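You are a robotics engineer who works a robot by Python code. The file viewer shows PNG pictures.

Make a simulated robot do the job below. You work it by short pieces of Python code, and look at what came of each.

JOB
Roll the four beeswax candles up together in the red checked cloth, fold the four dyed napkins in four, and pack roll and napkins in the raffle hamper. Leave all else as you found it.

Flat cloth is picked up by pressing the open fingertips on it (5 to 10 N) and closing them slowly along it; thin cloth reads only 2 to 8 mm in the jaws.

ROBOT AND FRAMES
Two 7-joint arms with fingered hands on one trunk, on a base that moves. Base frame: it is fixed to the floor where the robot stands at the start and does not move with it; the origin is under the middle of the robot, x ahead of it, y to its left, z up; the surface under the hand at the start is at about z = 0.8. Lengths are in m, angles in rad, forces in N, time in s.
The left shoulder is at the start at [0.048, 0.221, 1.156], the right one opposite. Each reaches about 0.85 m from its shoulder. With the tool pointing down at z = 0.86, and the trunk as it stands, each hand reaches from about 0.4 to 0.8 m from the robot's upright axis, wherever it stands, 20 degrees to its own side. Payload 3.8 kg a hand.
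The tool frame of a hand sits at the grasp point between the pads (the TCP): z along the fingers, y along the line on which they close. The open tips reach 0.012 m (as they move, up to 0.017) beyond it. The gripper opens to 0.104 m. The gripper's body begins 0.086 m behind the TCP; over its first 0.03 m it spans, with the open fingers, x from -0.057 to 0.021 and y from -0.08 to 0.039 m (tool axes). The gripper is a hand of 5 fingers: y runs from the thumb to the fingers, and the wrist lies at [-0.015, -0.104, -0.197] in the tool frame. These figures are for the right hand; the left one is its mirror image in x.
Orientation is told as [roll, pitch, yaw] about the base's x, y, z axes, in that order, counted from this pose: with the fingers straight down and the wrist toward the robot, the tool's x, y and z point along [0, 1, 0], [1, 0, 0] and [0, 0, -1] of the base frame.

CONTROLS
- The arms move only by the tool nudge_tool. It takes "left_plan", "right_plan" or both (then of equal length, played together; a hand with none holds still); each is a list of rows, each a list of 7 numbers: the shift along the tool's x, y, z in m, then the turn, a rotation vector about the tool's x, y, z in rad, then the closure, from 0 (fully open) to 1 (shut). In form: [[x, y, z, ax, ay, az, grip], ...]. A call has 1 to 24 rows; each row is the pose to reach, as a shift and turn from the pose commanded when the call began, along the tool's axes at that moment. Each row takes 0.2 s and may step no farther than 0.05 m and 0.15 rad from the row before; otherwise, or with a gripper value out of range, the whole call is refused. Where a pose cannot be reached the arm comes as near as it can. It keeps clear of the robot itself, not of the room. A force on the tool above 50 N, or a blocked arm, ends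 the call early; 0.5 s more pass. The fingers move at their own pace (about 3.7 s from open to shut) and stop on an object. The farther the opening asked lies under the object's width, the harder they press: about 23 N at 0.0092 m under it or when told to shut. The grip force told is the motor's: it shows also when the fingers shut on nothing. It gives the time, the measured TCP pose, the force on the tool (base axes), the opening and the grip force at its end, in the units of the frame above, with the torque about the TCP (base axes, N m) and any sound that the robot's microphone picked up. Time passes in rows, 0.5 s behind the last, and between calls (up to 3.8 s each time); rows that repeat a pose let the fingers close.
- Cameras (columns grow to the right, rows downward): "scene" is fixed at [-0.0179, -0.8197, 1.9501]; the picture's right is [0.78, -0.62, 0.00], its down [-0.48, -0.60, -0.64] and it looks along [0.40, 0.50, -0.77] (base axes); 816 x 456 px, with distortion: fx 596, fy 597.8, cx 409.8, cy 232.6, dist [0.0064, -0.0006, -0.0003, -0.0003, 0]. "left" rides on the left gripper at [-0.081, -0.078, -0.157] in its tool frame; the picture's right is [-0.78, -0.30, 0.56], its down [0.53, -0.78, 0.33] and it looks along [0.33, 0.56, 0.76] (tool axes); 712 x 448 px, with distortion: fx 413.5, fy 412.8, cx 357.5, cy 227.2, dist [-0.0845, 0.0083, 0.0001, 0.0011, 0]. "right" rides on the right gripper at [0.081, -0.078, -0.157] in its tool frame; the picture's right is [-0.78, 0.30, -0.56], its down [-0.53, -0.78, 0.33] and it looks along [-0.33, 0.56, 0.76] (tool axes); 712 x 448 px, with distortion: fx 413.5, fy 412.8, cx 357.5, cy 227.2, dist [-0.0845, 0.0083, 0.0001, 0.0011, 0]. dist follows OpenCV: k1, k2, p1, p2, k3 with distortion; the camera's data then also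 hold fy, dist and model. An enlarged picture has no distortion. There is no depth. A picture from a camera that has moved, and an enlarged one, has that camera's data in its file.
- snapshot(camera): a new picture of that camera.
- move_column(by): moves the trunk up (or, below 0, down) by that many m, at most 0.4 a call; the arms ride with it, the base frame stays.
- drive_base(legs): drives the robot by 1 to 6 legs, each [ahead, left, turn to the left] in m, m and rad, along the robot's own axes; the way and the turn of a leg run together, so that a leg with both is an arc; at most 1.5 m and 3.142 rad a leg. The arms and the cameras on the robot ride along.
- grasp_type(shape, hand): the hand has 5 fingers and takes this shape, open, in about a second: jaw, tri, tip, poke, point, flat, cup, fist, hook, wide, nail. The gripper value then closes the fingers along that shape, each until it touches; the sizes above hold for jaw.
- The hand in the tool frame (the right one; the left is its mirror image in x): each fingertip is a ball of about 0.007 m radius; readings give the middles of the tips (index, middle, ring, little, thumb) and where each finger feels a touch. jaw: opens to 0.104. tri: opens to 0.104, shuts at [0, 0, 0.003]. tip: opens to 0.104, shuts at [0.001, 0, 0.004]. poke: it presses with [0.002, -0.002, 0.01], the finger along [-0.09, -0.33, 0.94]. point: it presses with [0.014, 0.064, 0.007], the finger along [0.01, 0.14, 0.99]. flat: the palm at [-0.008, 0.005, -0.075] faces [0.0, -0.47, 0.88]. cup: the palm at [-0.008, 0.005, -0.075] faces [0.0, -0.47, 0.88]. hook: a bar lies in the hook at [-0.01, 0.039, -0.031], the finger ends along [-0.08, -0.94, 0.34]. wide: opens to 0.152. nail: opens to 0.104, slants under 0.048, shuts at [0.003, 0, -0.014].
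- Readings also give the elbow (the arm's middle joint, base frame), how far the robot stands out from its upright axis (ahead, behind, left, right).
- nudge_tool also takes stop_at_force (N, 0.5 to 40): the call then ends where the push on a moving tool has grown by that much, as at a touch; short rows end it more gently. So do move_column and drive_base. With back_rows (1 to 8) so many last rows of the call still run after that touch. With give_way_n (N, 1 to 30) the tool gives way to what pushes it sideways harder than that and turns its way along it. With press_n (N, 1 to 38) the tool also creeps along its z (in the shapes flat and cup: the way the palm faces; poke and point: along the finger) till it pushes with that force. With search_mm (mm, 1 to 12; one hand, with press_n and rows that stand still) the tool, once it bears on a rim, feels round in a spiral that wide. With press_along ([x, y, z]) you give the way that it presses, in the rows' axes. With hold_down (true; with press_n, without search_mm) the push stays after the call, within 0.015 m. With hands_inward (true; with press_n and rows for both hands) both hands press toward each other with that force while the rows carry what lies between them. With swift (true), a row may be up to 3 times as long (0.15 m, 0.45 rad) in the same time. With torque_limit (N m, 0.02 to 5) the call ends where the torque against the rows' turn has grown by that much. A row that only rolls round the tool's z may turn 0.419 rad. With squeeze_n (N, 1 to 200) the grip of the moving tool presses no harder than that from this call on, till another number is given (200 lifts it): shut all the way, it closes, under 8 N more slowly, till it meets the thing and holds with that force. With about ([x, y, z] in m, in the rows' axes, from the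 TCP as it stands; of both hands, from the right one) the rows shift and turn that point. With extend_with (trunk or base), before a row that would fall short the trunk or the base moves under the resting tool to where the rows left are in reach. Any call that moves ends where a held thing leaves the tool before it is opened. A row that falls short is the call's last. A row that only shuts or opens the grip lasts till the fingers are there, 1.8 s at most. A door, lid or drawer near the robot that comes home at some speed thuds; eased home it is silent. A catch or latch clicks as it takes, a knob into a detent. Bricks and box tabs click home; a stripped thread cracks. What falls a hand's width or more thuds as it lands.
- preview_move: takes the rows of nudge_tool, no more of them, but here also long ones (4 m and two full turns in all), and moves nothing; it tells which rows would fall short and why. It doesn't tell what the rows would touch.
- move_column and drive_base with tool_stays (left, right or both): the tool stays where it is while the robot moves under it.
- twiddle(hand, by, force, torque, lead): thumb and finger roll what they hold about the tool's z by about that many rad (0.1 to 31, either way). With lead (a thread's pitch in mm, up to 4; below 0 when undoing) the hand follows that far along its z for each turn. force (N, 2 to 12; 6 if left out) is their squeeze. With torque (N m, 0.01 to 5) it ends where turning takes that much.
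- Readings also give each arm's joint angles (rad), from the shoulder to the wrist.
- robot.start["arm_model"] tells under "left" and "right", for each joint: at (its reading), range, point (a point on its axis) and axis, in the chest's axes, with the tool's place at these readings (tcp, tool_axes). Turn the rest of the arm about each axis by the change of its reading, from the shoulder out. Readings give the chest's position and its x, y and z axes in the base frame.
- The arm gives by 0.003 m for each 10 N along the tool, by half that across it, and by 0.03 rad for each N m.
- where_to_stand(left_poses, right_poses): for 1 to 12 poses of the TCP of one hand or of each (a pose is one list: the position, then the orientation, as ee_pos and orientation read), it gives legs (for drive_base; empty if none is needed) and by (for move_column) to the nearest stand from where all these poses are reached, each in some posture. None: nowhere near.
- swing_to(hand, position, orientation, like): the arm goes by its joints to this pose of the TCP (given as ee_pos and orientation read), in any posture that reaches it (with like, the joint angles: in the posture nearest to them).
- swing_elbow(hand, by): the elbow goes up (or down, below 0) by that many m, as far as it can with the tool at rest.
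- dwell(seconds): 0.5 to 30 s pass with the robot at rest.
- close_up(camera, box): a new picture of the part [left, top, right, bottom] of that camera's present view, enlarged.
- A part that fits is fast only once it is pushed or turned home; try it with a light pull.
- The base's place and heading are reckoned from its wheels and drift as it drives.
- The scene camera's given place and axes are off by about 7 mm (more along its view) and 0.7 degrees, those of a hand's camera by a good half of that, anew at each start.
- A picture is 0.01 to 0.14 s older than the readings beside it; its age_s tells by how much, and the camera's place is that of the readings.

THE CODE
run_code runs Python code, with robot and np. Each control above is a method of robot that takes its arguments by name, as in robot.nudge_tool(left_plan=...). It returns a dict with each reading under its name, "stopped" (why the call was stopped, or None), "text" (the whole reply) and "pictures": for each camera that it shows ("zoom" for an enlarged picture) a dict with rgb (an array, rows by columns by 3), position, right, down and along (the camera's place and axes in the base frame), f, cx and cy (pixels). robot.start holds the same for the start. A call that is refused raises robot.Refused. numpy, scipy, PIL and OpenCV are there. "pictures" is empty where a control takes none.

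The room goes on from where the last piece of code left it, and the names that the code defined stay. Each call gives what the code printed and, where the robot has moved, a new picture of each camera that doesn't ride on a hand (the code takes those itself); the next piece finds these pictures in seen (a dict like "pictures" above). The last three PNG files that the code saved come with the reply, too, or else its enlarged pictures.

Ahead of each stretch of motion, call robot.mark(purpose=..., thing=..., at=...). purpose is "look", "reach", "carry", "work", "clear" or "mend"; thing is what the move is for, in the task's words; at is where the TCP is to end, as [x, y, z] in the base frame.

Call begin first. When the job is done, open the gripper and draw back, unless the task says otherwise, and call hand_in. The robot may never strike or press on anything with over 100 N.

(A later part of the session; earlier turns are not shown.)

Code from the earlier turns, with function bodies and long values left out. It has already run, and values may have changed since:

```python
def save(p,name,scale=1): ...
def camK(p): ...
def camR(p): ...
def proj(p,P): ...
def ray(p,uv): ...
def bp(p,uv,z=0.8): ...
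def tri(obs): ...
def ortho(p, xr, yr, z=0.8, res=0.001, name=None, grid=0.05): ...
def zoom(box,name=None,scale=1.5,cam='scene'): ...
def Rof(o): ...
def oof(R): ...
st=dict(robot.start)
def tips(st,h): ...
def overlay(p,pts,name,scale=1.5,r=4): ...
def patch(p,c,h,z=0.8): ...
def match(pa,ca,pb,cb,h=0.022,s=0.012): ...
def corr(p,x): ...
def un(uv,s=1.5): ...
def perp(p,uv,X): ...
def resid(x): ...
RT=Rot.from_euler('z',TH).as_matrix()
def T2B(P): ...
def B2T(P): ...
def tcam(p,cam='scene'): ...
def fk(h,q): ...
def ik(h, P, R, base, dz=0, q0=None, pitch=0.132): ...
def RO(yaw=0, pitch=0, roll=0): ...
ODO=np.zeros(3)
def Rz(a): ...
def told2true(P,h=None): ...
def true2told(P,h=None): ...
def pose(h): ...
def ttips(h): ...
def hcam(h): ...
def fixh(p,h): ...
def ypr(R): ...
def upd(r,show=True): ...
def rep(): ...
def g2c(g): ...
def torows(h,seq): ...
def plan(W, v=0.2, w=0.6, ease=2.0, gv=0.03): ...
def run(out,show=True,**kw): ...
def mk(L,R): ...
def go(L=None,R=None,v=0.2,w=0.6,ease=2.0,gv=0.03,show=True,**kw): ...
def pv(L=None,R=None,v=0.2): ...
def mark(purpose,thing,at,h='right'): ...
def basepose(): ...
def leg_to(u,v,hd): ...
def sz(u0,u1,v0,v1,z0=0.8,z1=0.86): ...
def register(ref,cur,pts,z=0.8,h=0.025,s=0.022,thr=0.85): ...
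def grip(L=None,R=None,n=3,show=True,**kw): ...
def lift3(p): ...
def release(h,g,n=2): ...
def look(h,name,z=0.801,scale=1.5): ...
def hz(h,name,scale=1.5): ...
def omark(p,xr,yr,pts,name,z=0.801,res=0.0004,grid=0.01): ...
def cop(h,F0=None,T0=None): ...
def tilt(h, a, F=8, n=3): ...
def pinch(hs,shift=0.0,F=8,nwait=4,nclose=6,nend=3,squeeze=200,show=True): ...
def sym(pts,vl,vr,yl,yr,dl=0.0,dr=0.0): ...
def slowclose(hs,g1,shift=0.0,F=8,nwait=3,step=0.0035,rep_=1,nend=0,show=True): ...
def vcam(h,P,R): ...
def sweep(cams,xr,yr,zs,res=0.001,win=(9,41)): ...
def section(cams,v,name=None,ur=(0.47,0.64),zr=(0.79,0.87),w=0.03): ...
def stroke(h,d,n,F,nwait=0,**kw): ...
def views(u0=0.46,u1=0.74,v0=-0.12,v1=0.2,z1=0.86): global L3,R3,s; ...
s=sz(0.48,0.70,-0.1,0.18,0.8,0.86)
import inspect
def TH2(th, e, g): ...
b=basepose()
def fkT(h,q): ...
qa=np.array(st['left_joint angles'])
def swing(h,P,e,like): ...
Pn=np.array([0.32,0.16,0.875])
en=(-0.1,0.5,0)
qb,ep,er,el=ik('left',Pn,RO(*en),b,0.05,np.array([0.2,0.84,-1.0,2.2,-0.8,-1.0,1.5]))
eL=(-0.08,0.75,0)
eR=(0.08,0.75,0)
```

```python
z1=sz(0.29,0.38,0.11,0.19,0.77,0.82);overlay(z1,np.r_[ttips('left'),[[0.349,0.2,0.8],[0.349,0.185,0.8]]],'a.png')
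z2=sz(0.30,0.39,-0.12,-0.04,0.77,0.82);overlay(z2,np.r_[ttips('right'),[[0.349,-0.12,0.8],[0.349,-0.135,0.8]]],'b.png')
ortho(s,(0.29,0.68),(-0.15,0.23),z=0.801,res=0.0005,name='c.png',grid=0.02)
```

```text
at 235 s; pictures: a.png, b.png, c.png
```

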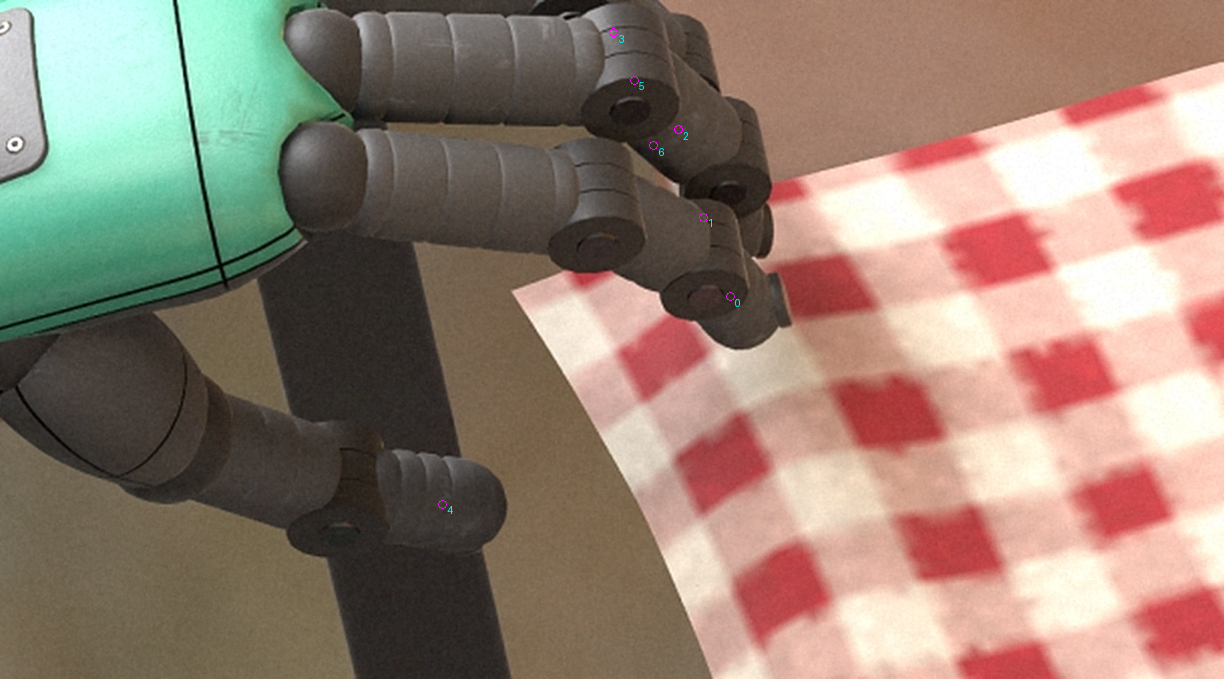

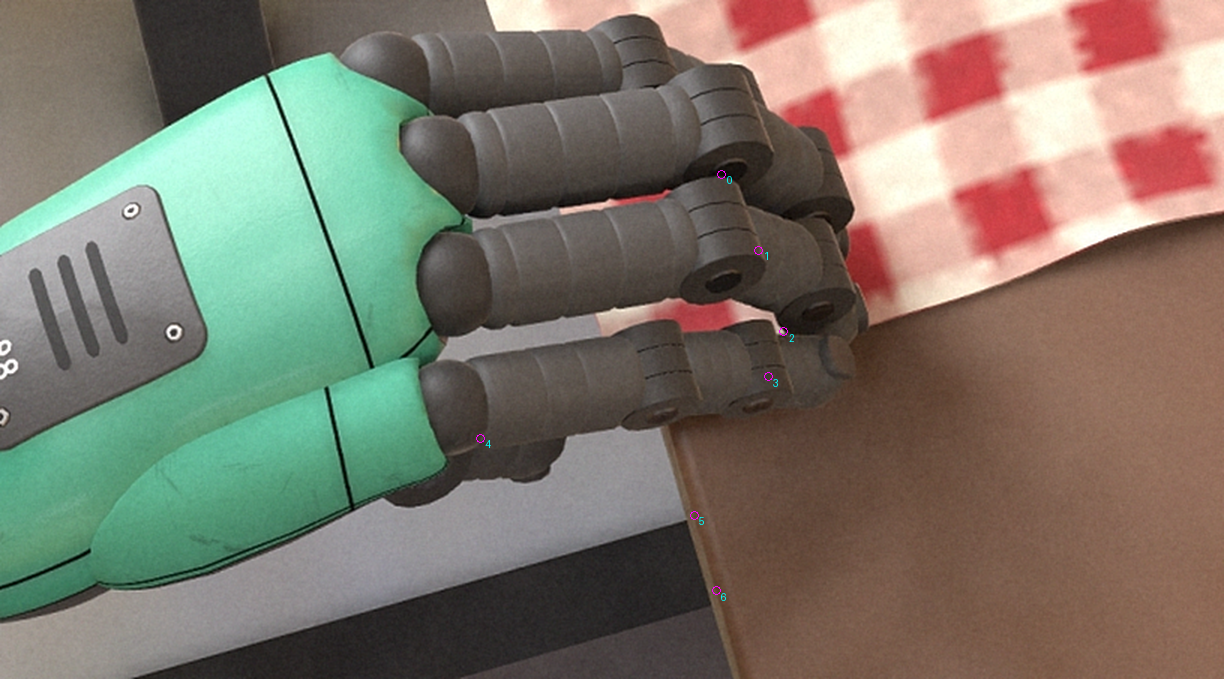

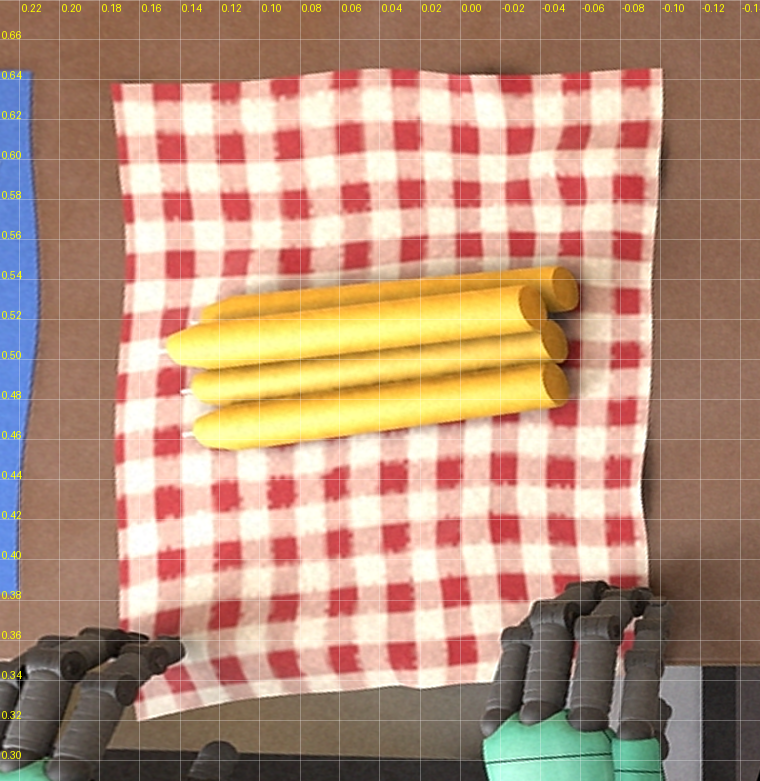

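```python
pr=pose('right')[0]
go(L=[(TH2((0.329,0.145,0.773),eL,0.055),eL,0.055),(TH2((0.334,0.145,0.793),eL,0.05),eL,0.05)],R=[(pr+[0.002,0,-0.002],eR,None),(pr+[0.002,0,-0.004],eR,None)],v=0.06,show=False)
mark('work','near edge of the red checked cloth',pr+[-0.011,0,-0.006])
stroke('right',(-0.013,0,0),5,3,nwait=4)
print(ttips('left'),ttips('right'))
views(0.26,0.56,-0.14,0.22)
```

```text
t 239.3 stopped None
  left [0.3558 0.1432 0.818 ] ypr [-0.084  0.749  0.007] F [0.3 0.7 0.6] gap 0.0508 gf 0.1
  right [ 0.3323 -0.0745  0.7847] ypr [ 0.079  0.757 -0.002] F [ 1.4 -0.1  4.9] gap 0.0568 gf 0.0
  | right joints allow a turn about the tool's z of: [1.571, -5.411]
[[0.3808 0.1342 0.8373]
 [0.3835 0.1514 0.837 ]
 [0.3819 0.1687 0.8402]
 [0.3753 0.1846 0.8495]
 [0.3338 0.1454 0.7933]] [[ 0.3618 -0.0645  0.8065]
 [ 0.3621 -0.0836  0.8073]
 [ 0.3609 -0.101   0.8073]
 [ 0.3551 -0.1156  0.8193]
 [ 0.3086 -0.0762  0.7579]]
at 239 s; pictures: scene, a.png, b.png, c.png
```

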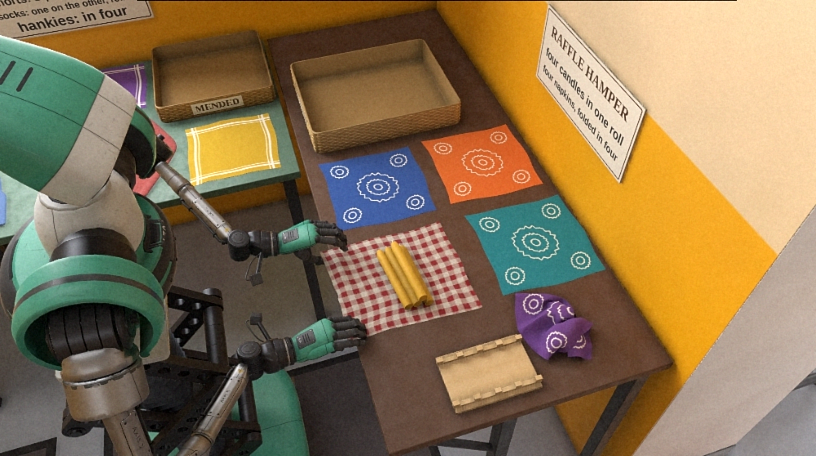

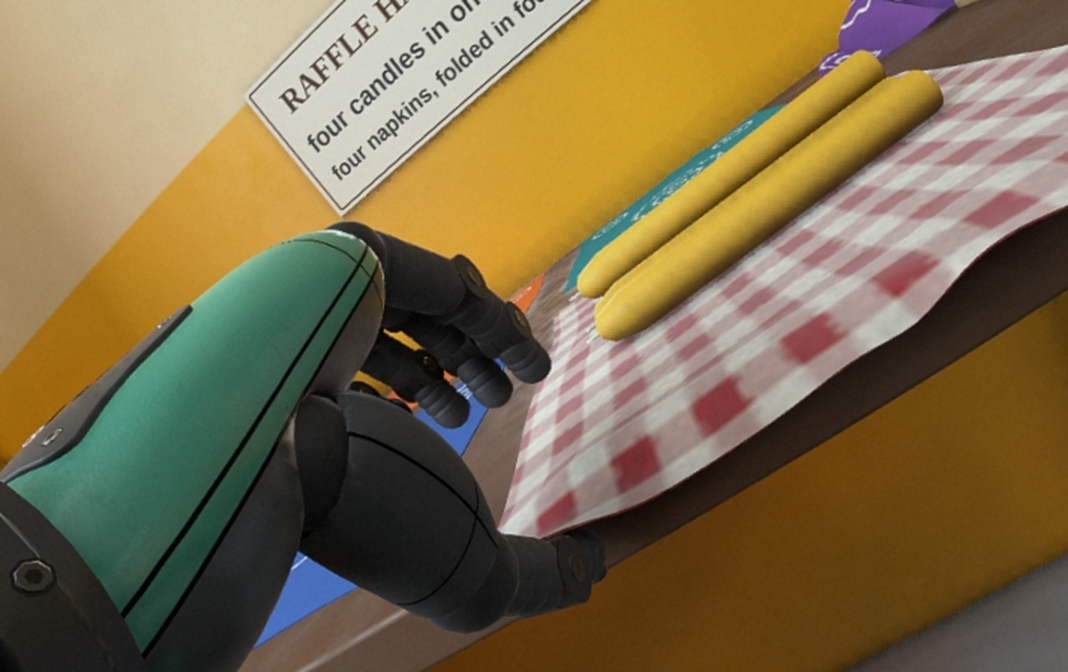

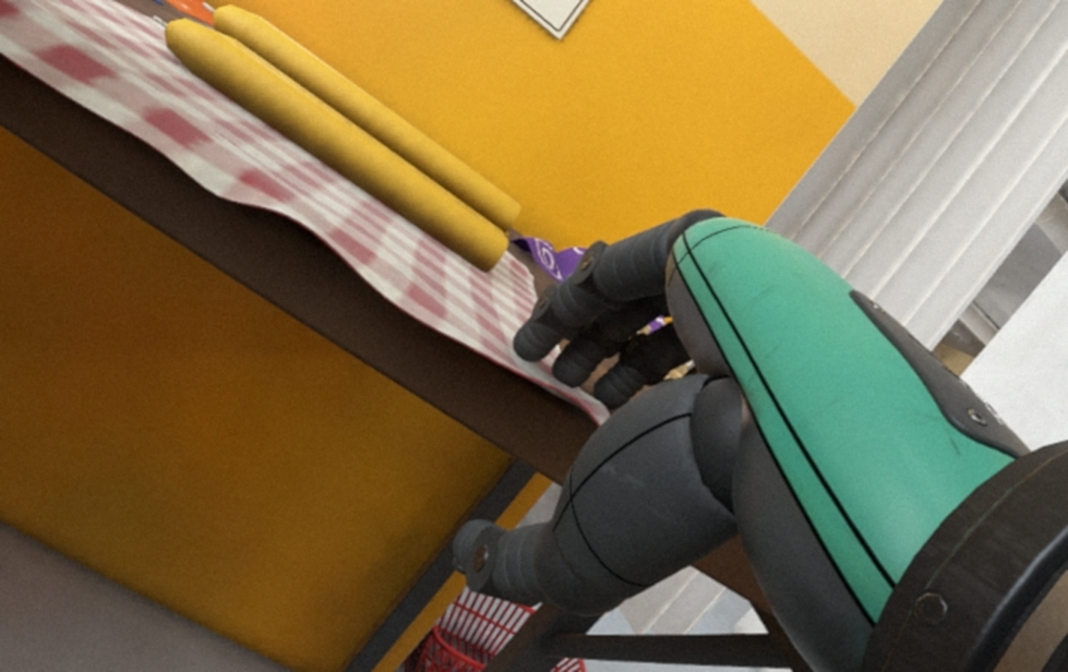

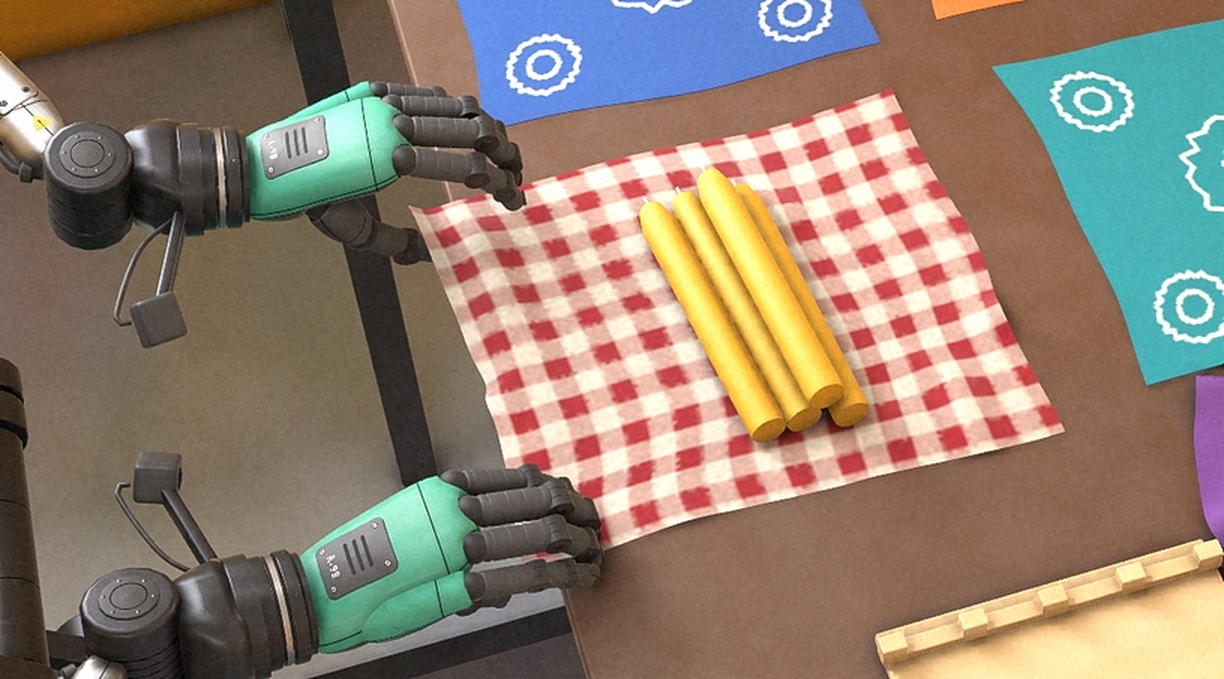

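```python
stroke('right',(-0.006,0,0),2,3)
pr=pose('right')[0]
mark('reach','near edge of the red checked cloth',TH2((0.332,-0.075,0.792),eR,0.05))
go(R=[(pr+[0,0,0.008],eR,None),(TH2((0.328,-0.075,0.772),eR,0.055),eR,0.053),(TH2((0.332,-0.075,0.792),eR,0.05),eR,0.05)],v=0.06)
print(ttips('right'))
views(0.26,0.56,-0.14,0.22)
```

```text
t 240.2 stopped None
  left [0.3557 0.1433 0.818 ] ypr [-0.084  0.749  0.007] F [0.3 0.8 0.6] gap 0.0508 gf 0.1
  right [ 0.3268 -0.0738  0.7861] ypr [ 0.08   0.757 -0.002] F [1.  0.7 3.7] gap 0.054 gf 0.1
  | right joints allow a turn about the tool's z of: [1.571, -5.411]
t 242.0 stopped None
  left [0.3559 0.1432 0.818 ] ypr [-0.084  0.749  0.007] F [0.3 0.7 0.6] gap 0.0508 gf 0.0
  right [ 0.3536 -0.0737  0.8145] ypr [0.077 0.745 0.003] F [-0.   0.1 -0.7] gap 0.0505 gf 0.1
  | right joints allow a turn about the tool's z of: [1.571, -2.094]
[[ 0.379  -0.0654  0.8338]
 [ 0.3799 -0.0825  0.833 ]
 [ 0.3803 -0.0999  0.8352]
 [ 0.3744 -0.1148  0.8472]
 [ 0.3316 -0.075   0.7895]]
at 242 s; pictures: scene, a.png, b.png, c.png
```

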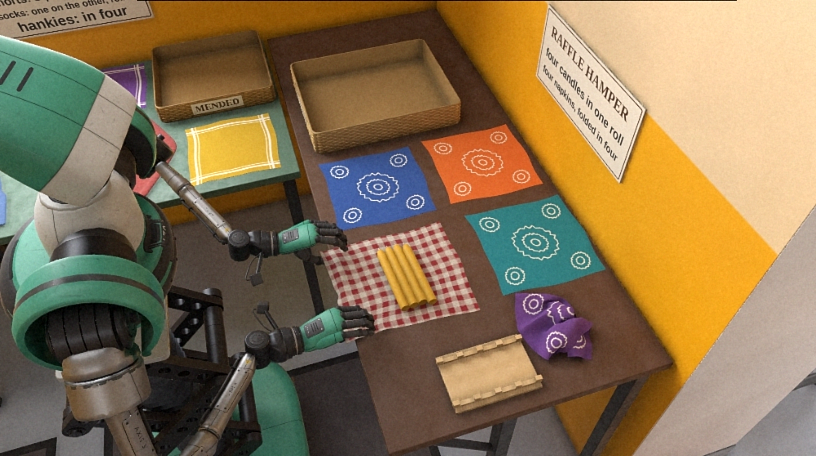

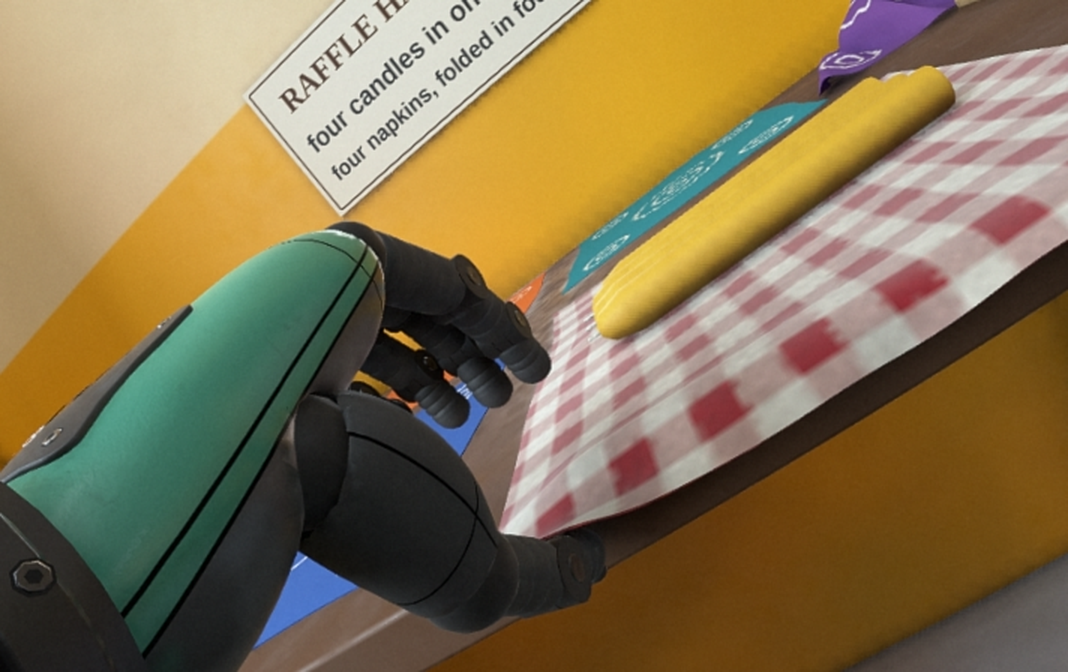

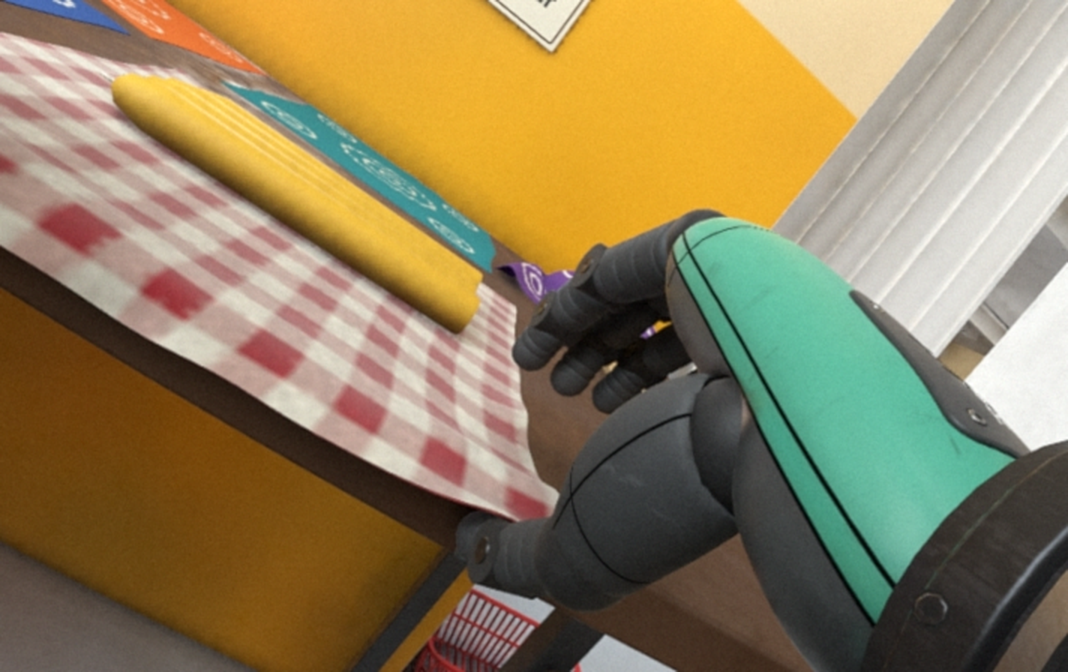

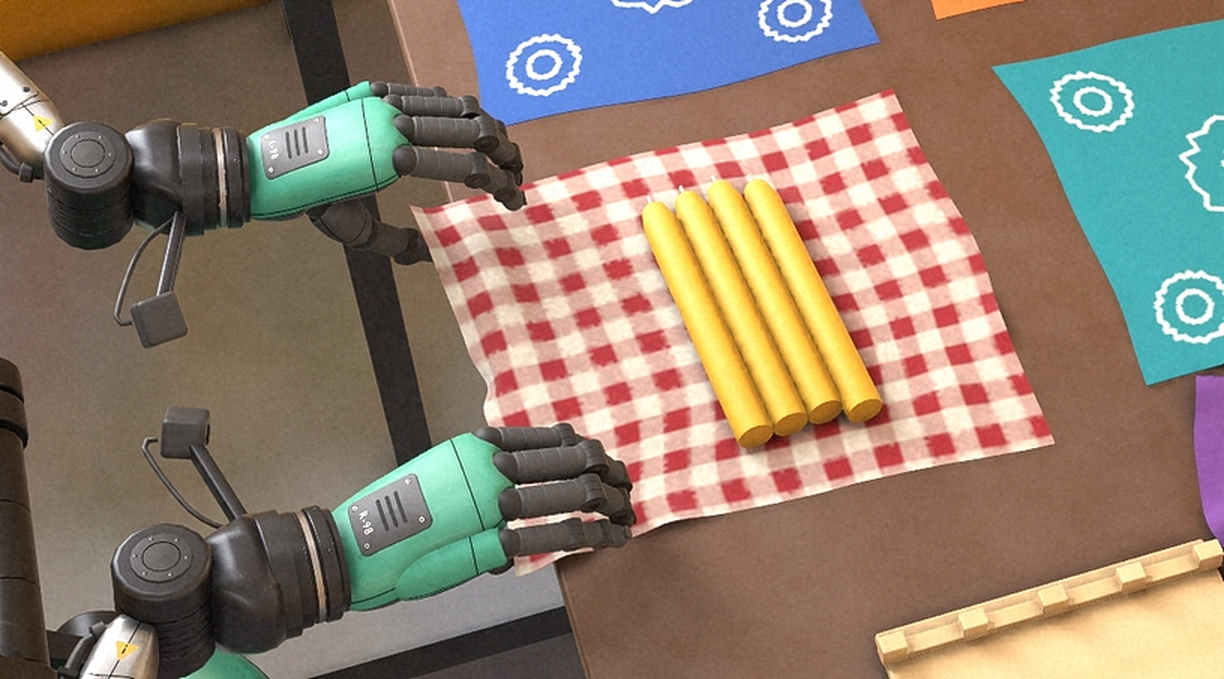

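```python
import linecache
ks=[k for k in linecache.cache if not k.endswith('.py')]
print(len(ks),ks[-5:],go.__code__.co_filename)
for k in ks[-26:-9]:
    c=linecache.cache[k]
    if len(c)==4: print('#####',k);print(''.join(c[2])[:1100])
```

```text
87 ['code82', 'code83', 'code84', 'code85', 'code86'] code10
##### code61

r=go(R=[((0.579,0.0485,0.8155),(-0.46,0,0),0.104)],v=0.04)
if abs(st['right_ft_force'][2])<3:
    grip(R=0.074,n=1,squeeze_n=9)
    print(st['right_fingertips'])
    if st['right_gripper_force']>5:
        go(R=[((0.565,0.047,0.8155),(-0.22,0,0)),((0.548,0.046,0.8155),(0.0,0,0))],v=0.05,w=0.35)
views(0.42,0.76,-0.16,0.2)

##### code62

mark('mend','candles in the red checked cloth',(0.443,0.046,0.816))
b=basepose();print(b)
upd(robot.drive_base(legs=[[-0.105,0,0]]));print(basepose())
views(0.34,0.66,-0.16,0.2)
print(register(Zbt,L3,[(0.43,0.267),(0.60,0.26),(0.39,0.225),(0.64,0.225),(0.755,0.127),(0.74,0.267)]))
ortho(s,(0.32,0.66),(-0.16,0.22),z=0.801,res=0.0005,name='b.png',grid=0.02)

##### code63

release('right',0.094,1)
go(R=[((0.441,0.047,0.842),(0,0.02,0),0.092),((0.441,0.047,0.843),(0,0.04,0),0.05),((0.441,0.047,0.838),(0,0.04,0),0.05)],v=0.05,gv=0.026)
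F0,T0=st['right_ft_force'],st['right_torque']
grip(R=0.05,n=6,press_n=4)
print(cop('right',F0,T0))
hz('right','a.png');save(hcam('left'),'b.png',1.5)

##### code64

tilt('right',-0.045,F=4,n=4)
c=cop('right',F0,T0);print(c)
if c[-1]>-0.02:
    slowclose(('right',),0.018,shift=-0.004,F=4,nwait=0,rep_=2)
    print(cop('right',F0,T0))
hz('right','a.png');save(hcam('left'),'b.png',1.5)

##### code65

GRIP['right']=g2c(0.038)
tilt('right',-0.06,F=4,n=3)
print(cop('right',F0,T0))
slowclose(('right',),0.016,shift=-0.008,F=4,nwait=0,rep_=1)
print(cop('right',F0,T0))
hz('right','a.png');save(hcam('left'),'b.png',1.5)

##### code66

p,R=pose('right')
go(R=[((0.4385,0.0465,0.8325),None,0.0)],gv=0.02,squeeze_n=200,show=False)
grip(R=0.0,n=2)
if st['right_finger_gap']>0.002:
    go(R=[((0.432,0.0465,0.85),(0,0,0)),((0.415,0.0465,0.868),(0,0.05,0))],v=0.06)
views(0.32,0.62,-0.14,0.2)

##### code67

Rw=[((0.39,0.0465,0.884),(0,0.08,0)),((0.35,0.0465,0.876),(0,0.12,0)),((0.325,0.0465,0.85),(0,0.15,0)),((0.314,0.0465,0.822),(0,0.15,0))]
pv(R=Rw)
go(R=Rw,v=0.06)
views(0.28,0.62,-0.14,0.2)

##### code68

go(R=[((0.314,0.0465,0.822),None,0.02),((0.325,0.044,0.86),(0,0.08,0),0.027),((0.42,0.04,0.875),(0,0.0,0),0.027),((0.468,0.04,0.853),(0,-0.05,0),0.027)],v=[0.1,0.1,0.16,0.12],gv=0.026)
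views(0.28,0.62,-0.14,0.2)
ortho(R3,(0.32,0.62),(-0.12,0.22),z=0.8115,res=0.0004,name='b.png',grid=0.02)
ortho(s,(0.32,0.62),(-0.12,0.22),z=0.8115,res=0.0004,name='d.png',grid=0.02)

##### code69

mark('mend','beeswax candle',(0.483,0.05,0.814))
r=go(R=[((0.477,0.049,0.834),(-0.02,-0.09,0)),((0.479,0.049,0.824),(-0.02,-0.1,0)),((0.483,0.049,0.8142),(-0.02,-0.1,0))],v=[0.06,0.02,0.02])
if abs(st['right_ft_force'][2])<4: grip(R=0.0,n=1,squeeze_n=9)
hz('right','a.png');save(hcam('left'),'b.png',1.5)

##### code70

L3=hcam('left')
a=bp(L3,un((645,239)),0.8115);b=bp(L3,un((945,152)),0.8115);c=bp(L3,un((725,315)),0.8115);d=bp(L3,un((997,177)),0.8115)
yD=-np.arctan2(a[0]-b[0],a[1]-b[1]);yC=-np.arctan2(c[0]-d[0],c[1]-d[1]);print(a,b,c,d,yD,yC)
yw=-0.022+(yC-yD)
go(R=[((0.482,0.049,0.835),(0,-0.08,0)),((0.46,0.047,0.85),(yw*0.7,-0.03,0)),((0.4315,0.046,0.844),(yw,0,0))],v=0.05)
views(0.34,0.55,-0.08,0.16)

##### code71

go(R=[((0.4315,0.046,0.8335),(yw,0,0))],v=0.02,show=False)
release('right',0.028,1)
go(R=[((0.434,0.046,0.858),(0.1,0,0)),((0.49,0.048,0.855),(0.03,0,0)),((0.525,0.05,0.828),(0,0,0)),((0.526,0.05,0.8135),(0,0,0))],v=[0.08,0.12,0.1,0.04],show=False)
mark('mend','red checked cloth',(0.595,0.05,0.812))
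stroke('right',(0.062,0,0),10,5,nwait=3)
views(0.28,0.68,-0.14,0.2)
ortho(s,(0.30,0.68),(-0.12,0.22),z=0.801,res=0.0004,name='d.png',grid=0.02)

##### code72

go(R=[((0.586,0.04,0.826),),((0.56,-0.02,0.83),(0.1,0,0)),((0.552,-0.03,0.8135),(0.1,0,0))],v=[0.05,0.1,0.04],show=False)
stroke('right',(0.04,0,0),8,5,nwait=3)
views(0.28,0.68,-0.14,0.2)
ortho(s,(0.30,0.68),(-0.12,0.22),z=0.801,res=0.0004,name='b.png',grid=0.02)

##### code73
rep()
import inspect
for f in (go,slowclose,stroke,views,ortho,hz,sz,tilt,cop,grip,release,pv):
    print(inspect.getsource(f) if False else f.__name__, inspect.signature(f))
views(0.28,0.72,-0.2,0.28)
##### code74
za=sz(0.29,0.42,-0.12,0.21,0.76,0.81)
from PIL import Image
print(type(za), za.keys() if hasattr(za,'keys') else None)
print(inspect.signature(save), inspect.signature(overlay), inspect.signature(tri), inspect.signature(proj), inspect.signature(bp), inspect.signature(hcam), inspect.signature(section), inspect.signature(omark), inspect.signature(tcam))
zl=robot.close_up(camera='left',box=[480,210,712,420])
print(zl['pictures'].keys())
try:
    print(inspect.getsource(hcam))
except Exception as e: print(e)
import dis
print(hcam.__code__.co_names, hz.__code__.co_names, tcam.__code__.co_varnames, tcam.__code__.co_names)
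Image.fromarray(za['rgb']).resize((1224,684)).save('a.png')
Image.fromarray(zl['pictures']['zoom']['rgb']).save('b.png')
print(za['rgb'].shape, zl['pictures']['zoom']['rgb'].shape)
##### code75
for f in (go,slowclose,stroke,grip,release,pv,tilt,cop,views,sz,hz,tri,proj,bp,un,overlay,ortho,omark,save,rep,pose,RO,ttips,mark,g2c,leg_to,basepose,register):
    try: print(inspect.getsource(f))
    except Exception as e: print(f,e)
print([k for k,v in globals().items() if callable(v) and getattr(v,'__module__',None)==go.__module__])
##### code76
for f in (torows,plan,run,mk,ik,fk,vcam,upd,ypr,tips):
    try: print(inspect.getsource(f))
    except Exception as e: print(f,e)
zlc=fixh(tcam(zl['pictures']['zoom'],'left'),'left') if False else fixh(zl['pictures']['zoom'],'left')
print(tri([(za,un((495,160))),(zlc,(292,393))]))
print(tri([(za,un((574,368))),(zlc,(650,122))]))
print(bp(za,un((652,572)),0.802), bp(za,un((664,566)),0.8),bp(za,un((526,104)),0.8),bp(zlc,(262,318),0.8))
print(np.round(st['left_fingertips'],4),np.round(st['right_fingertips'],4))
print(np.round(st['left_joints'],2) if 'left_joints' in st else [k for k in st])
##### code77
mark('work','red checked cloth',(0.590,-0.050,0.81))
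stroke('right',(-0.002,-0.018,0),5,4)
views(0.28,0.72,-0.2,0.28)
at 242 s; pictures: none, as the robot has not moved
```

```python
s=sz(0.42,0.6,-0.08,0.16,0.8,0.83)
ortho(s,(0.42,0.60),(-0.10,0.16),z=0.8125,res=0.00025,name='a.png',grid=0.01)
hz('left','b.png')
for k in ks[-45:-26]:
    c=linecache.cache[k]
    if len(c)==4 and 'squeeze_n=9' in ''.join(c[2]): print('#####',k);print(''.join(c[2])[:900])
```

```text
at 242 s; pictures: a.png, b.png
```

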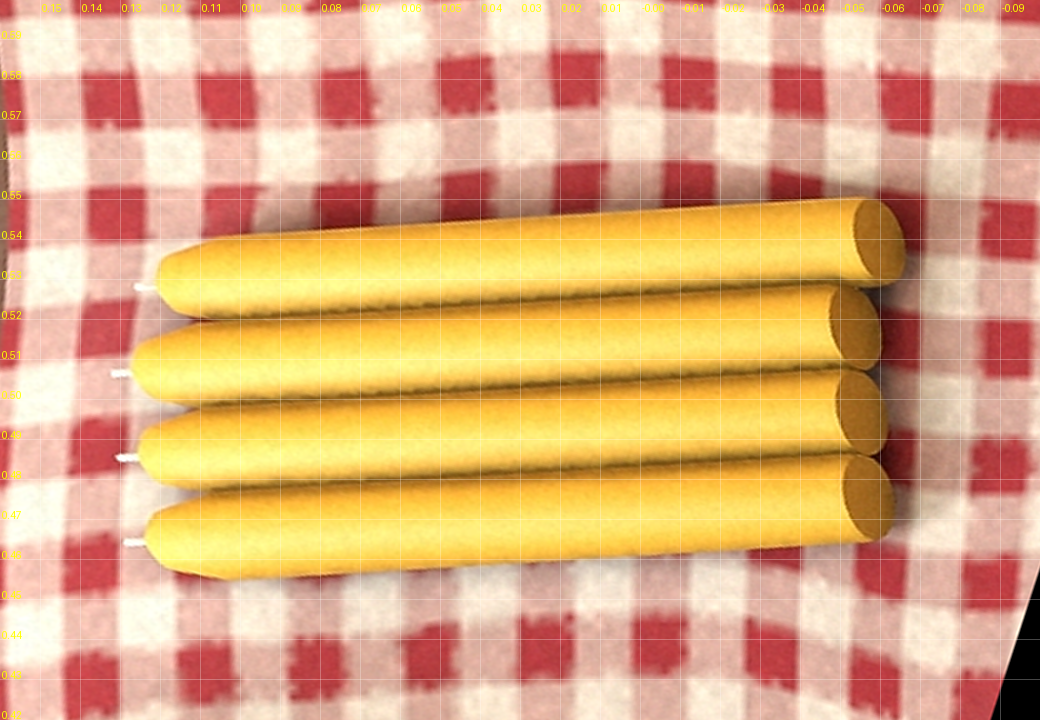

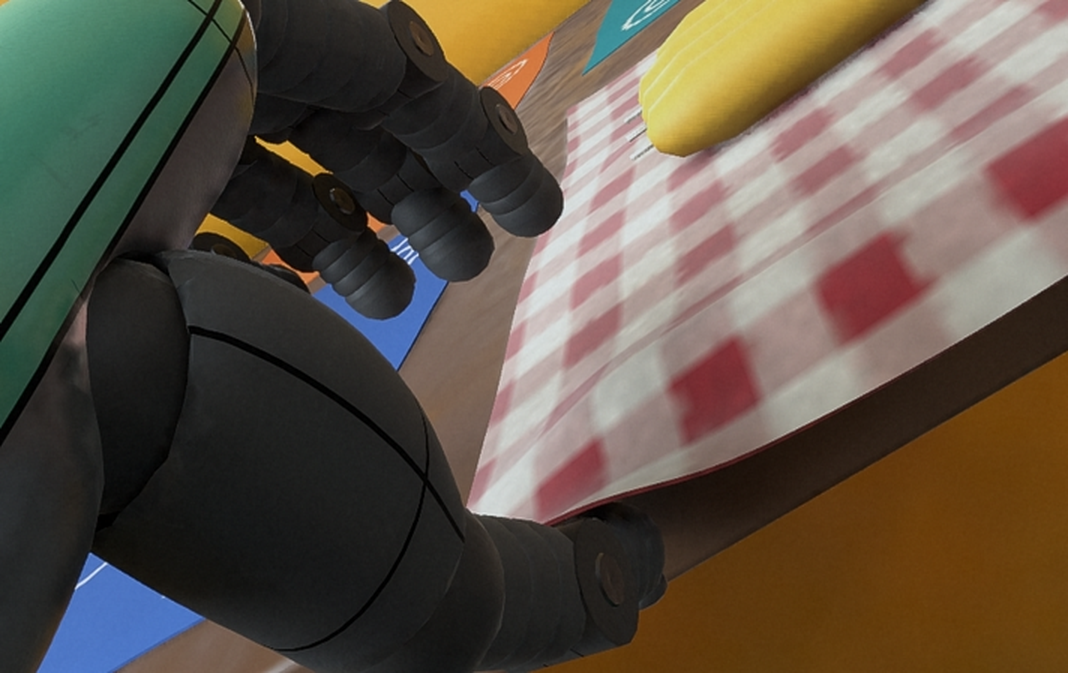

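```python
mark('mend','beeswax candle',(0.548,0.033,0.814))
go(R=[(TH2((0.306,-0.075,0.786),eR,0.05),eR,0.05),((0.335,-0.07,0.85),(0.08,0.6),0.045),((0.44,-0.02,0.885),(0.06,0.2),0.032),((0.53,0.03,0.865),(0.055,-0.05),0.027),((0.540,0.033,0.845),(0.055,-0.09),0.027)],v=[0.08,0.15,0.2,0.18,0.08])
print(ttips('right'))
R3=hcam('right')
omark(R3,(0.42,0.60),(-0.10,0.16),ttips('right'),'a.png',z=0.8125,res=0.00025)
hz('right','b.png')
s=sz(0.42,0.6,-0.08,0.16,0.8,0.83);overlay(s,ttips('right'),'c.png')
```

```text
t 244.7 stopped None
  left [0.356  0.1432 0.8179] ypr [-0.084  0.749  0.007] F [0.3 0.4 0.5] gap 0.0508 gf 0.1
  right [0.539  0.0341 0.8447] ypr [ 0.058 -0.094  0.002] F [-0.4  0.2  0.2] gap 0.027 gf 0.1
  | right joints allow a turn about the tool's z of: [0.873, -1.222]
[[ 0.5597  0.0411  0.8393]
 [ 0.5608  0.0239  0.8389]
 [ 0.5617  0.0073  0.8423]
 [ 0.5646 -0.0073  0.8543]
 [ 0.5182  0.033   0.8441]]
at 245 s; pictures: scene, a.png, b.png, c.png
```

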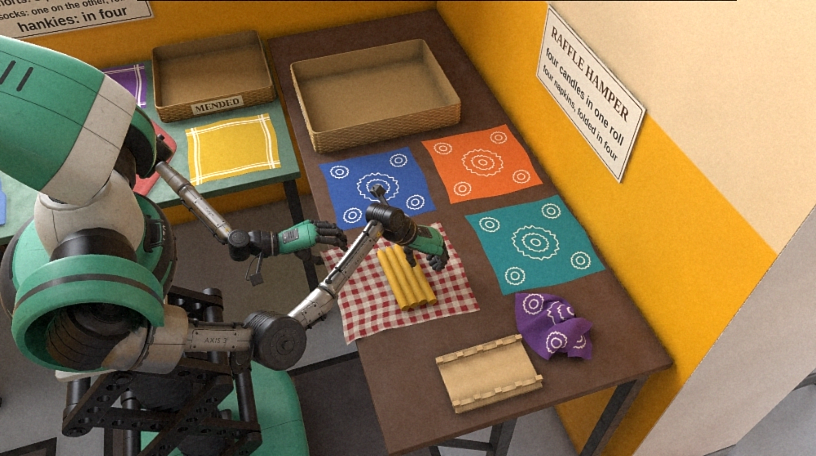

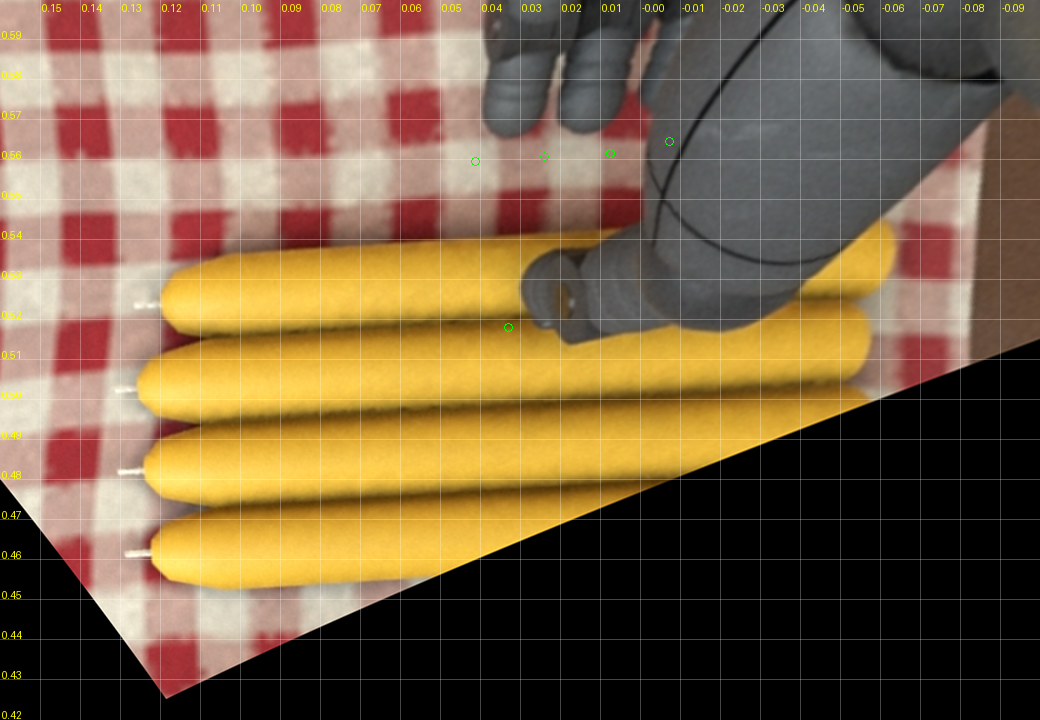

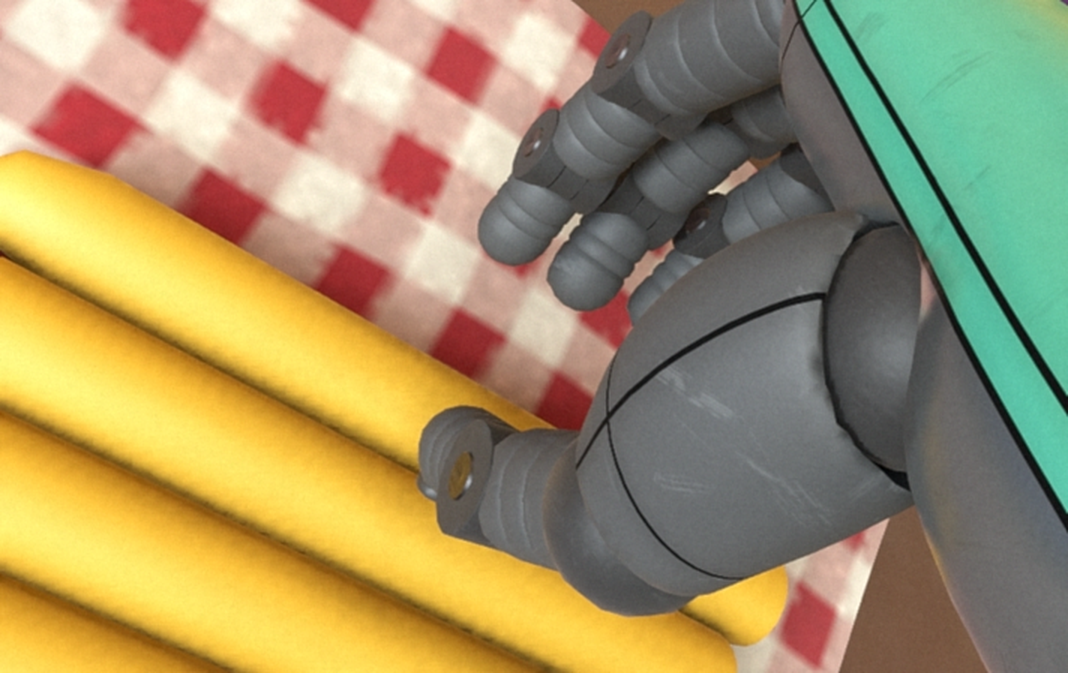

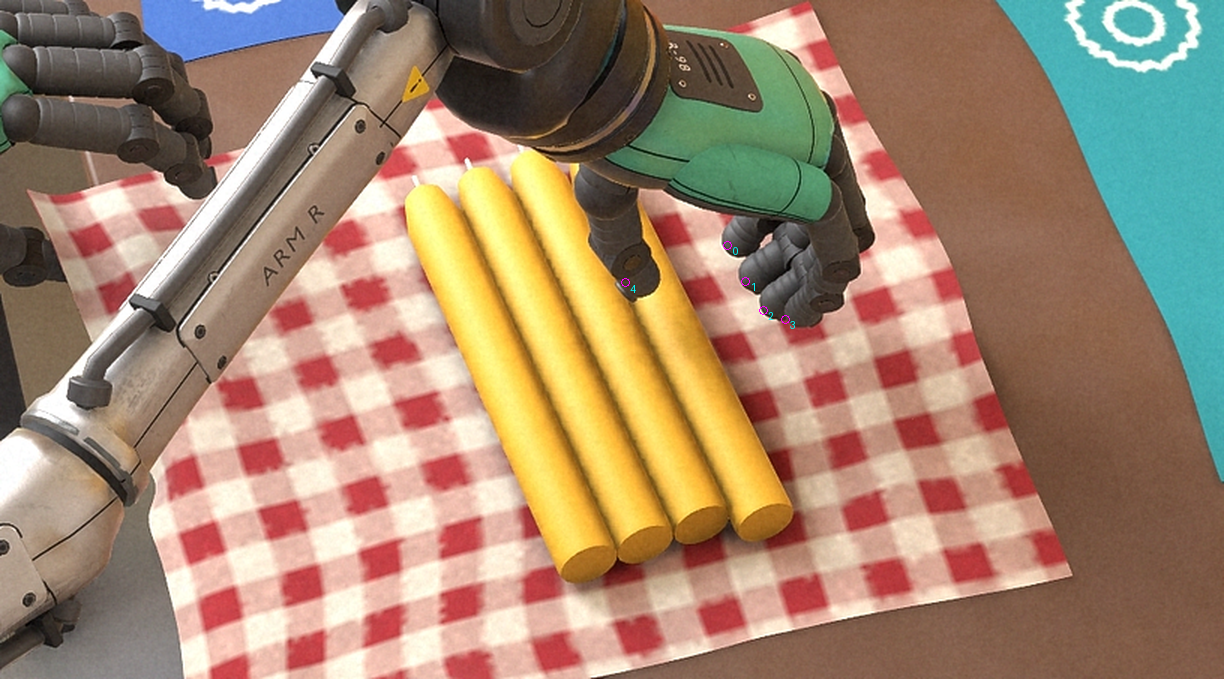

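```python
r=go(R=[((0.5425,0.033,0.834),(0.055,-0.1,0)),((0.5445,0.033,0.824),(0.055,-0.1,0)),((0.5495,0.033,0.8145),(0.055,-0.1,0))],v=[0.05,0.02,0.02])
if abs(st['right_ft_force'][2])<4: grip(R=0.0,n=1,squeeze_n=9)
R3=hcam('right')
omark(R3,(0.42,0.60),(-0.10,0.16),ttips('right'),'a.png',z=0.8125,res=0.00025)
hz('right','b.png')
s=sz(0.42,0.6,-0.08,0.16,0.8,0.83);save(s,'c.png',1.5)
```

```text
t 246.8 stopped None
  left [0.3547 0.1436 0.8181] ypr [-0.08   0.752  0.   ] F [0.5 0.6 0.8] gap 0.0508 gf 0.1
  right [0.5496 0.0343 0.8237] ypr [ 0.058 -0.096 -0.003] F [-2.8 -0.7 15.5] gap 0.0305 gf 0.1
  | right_touch: [-, -, -, -, [-0.0015, -0.0189, 0.0073]] | right joints allow a turn about the tool's z of: [0.698, -1.047]
at 247 s; pictures: scene, a.png, b.png, c.png
```

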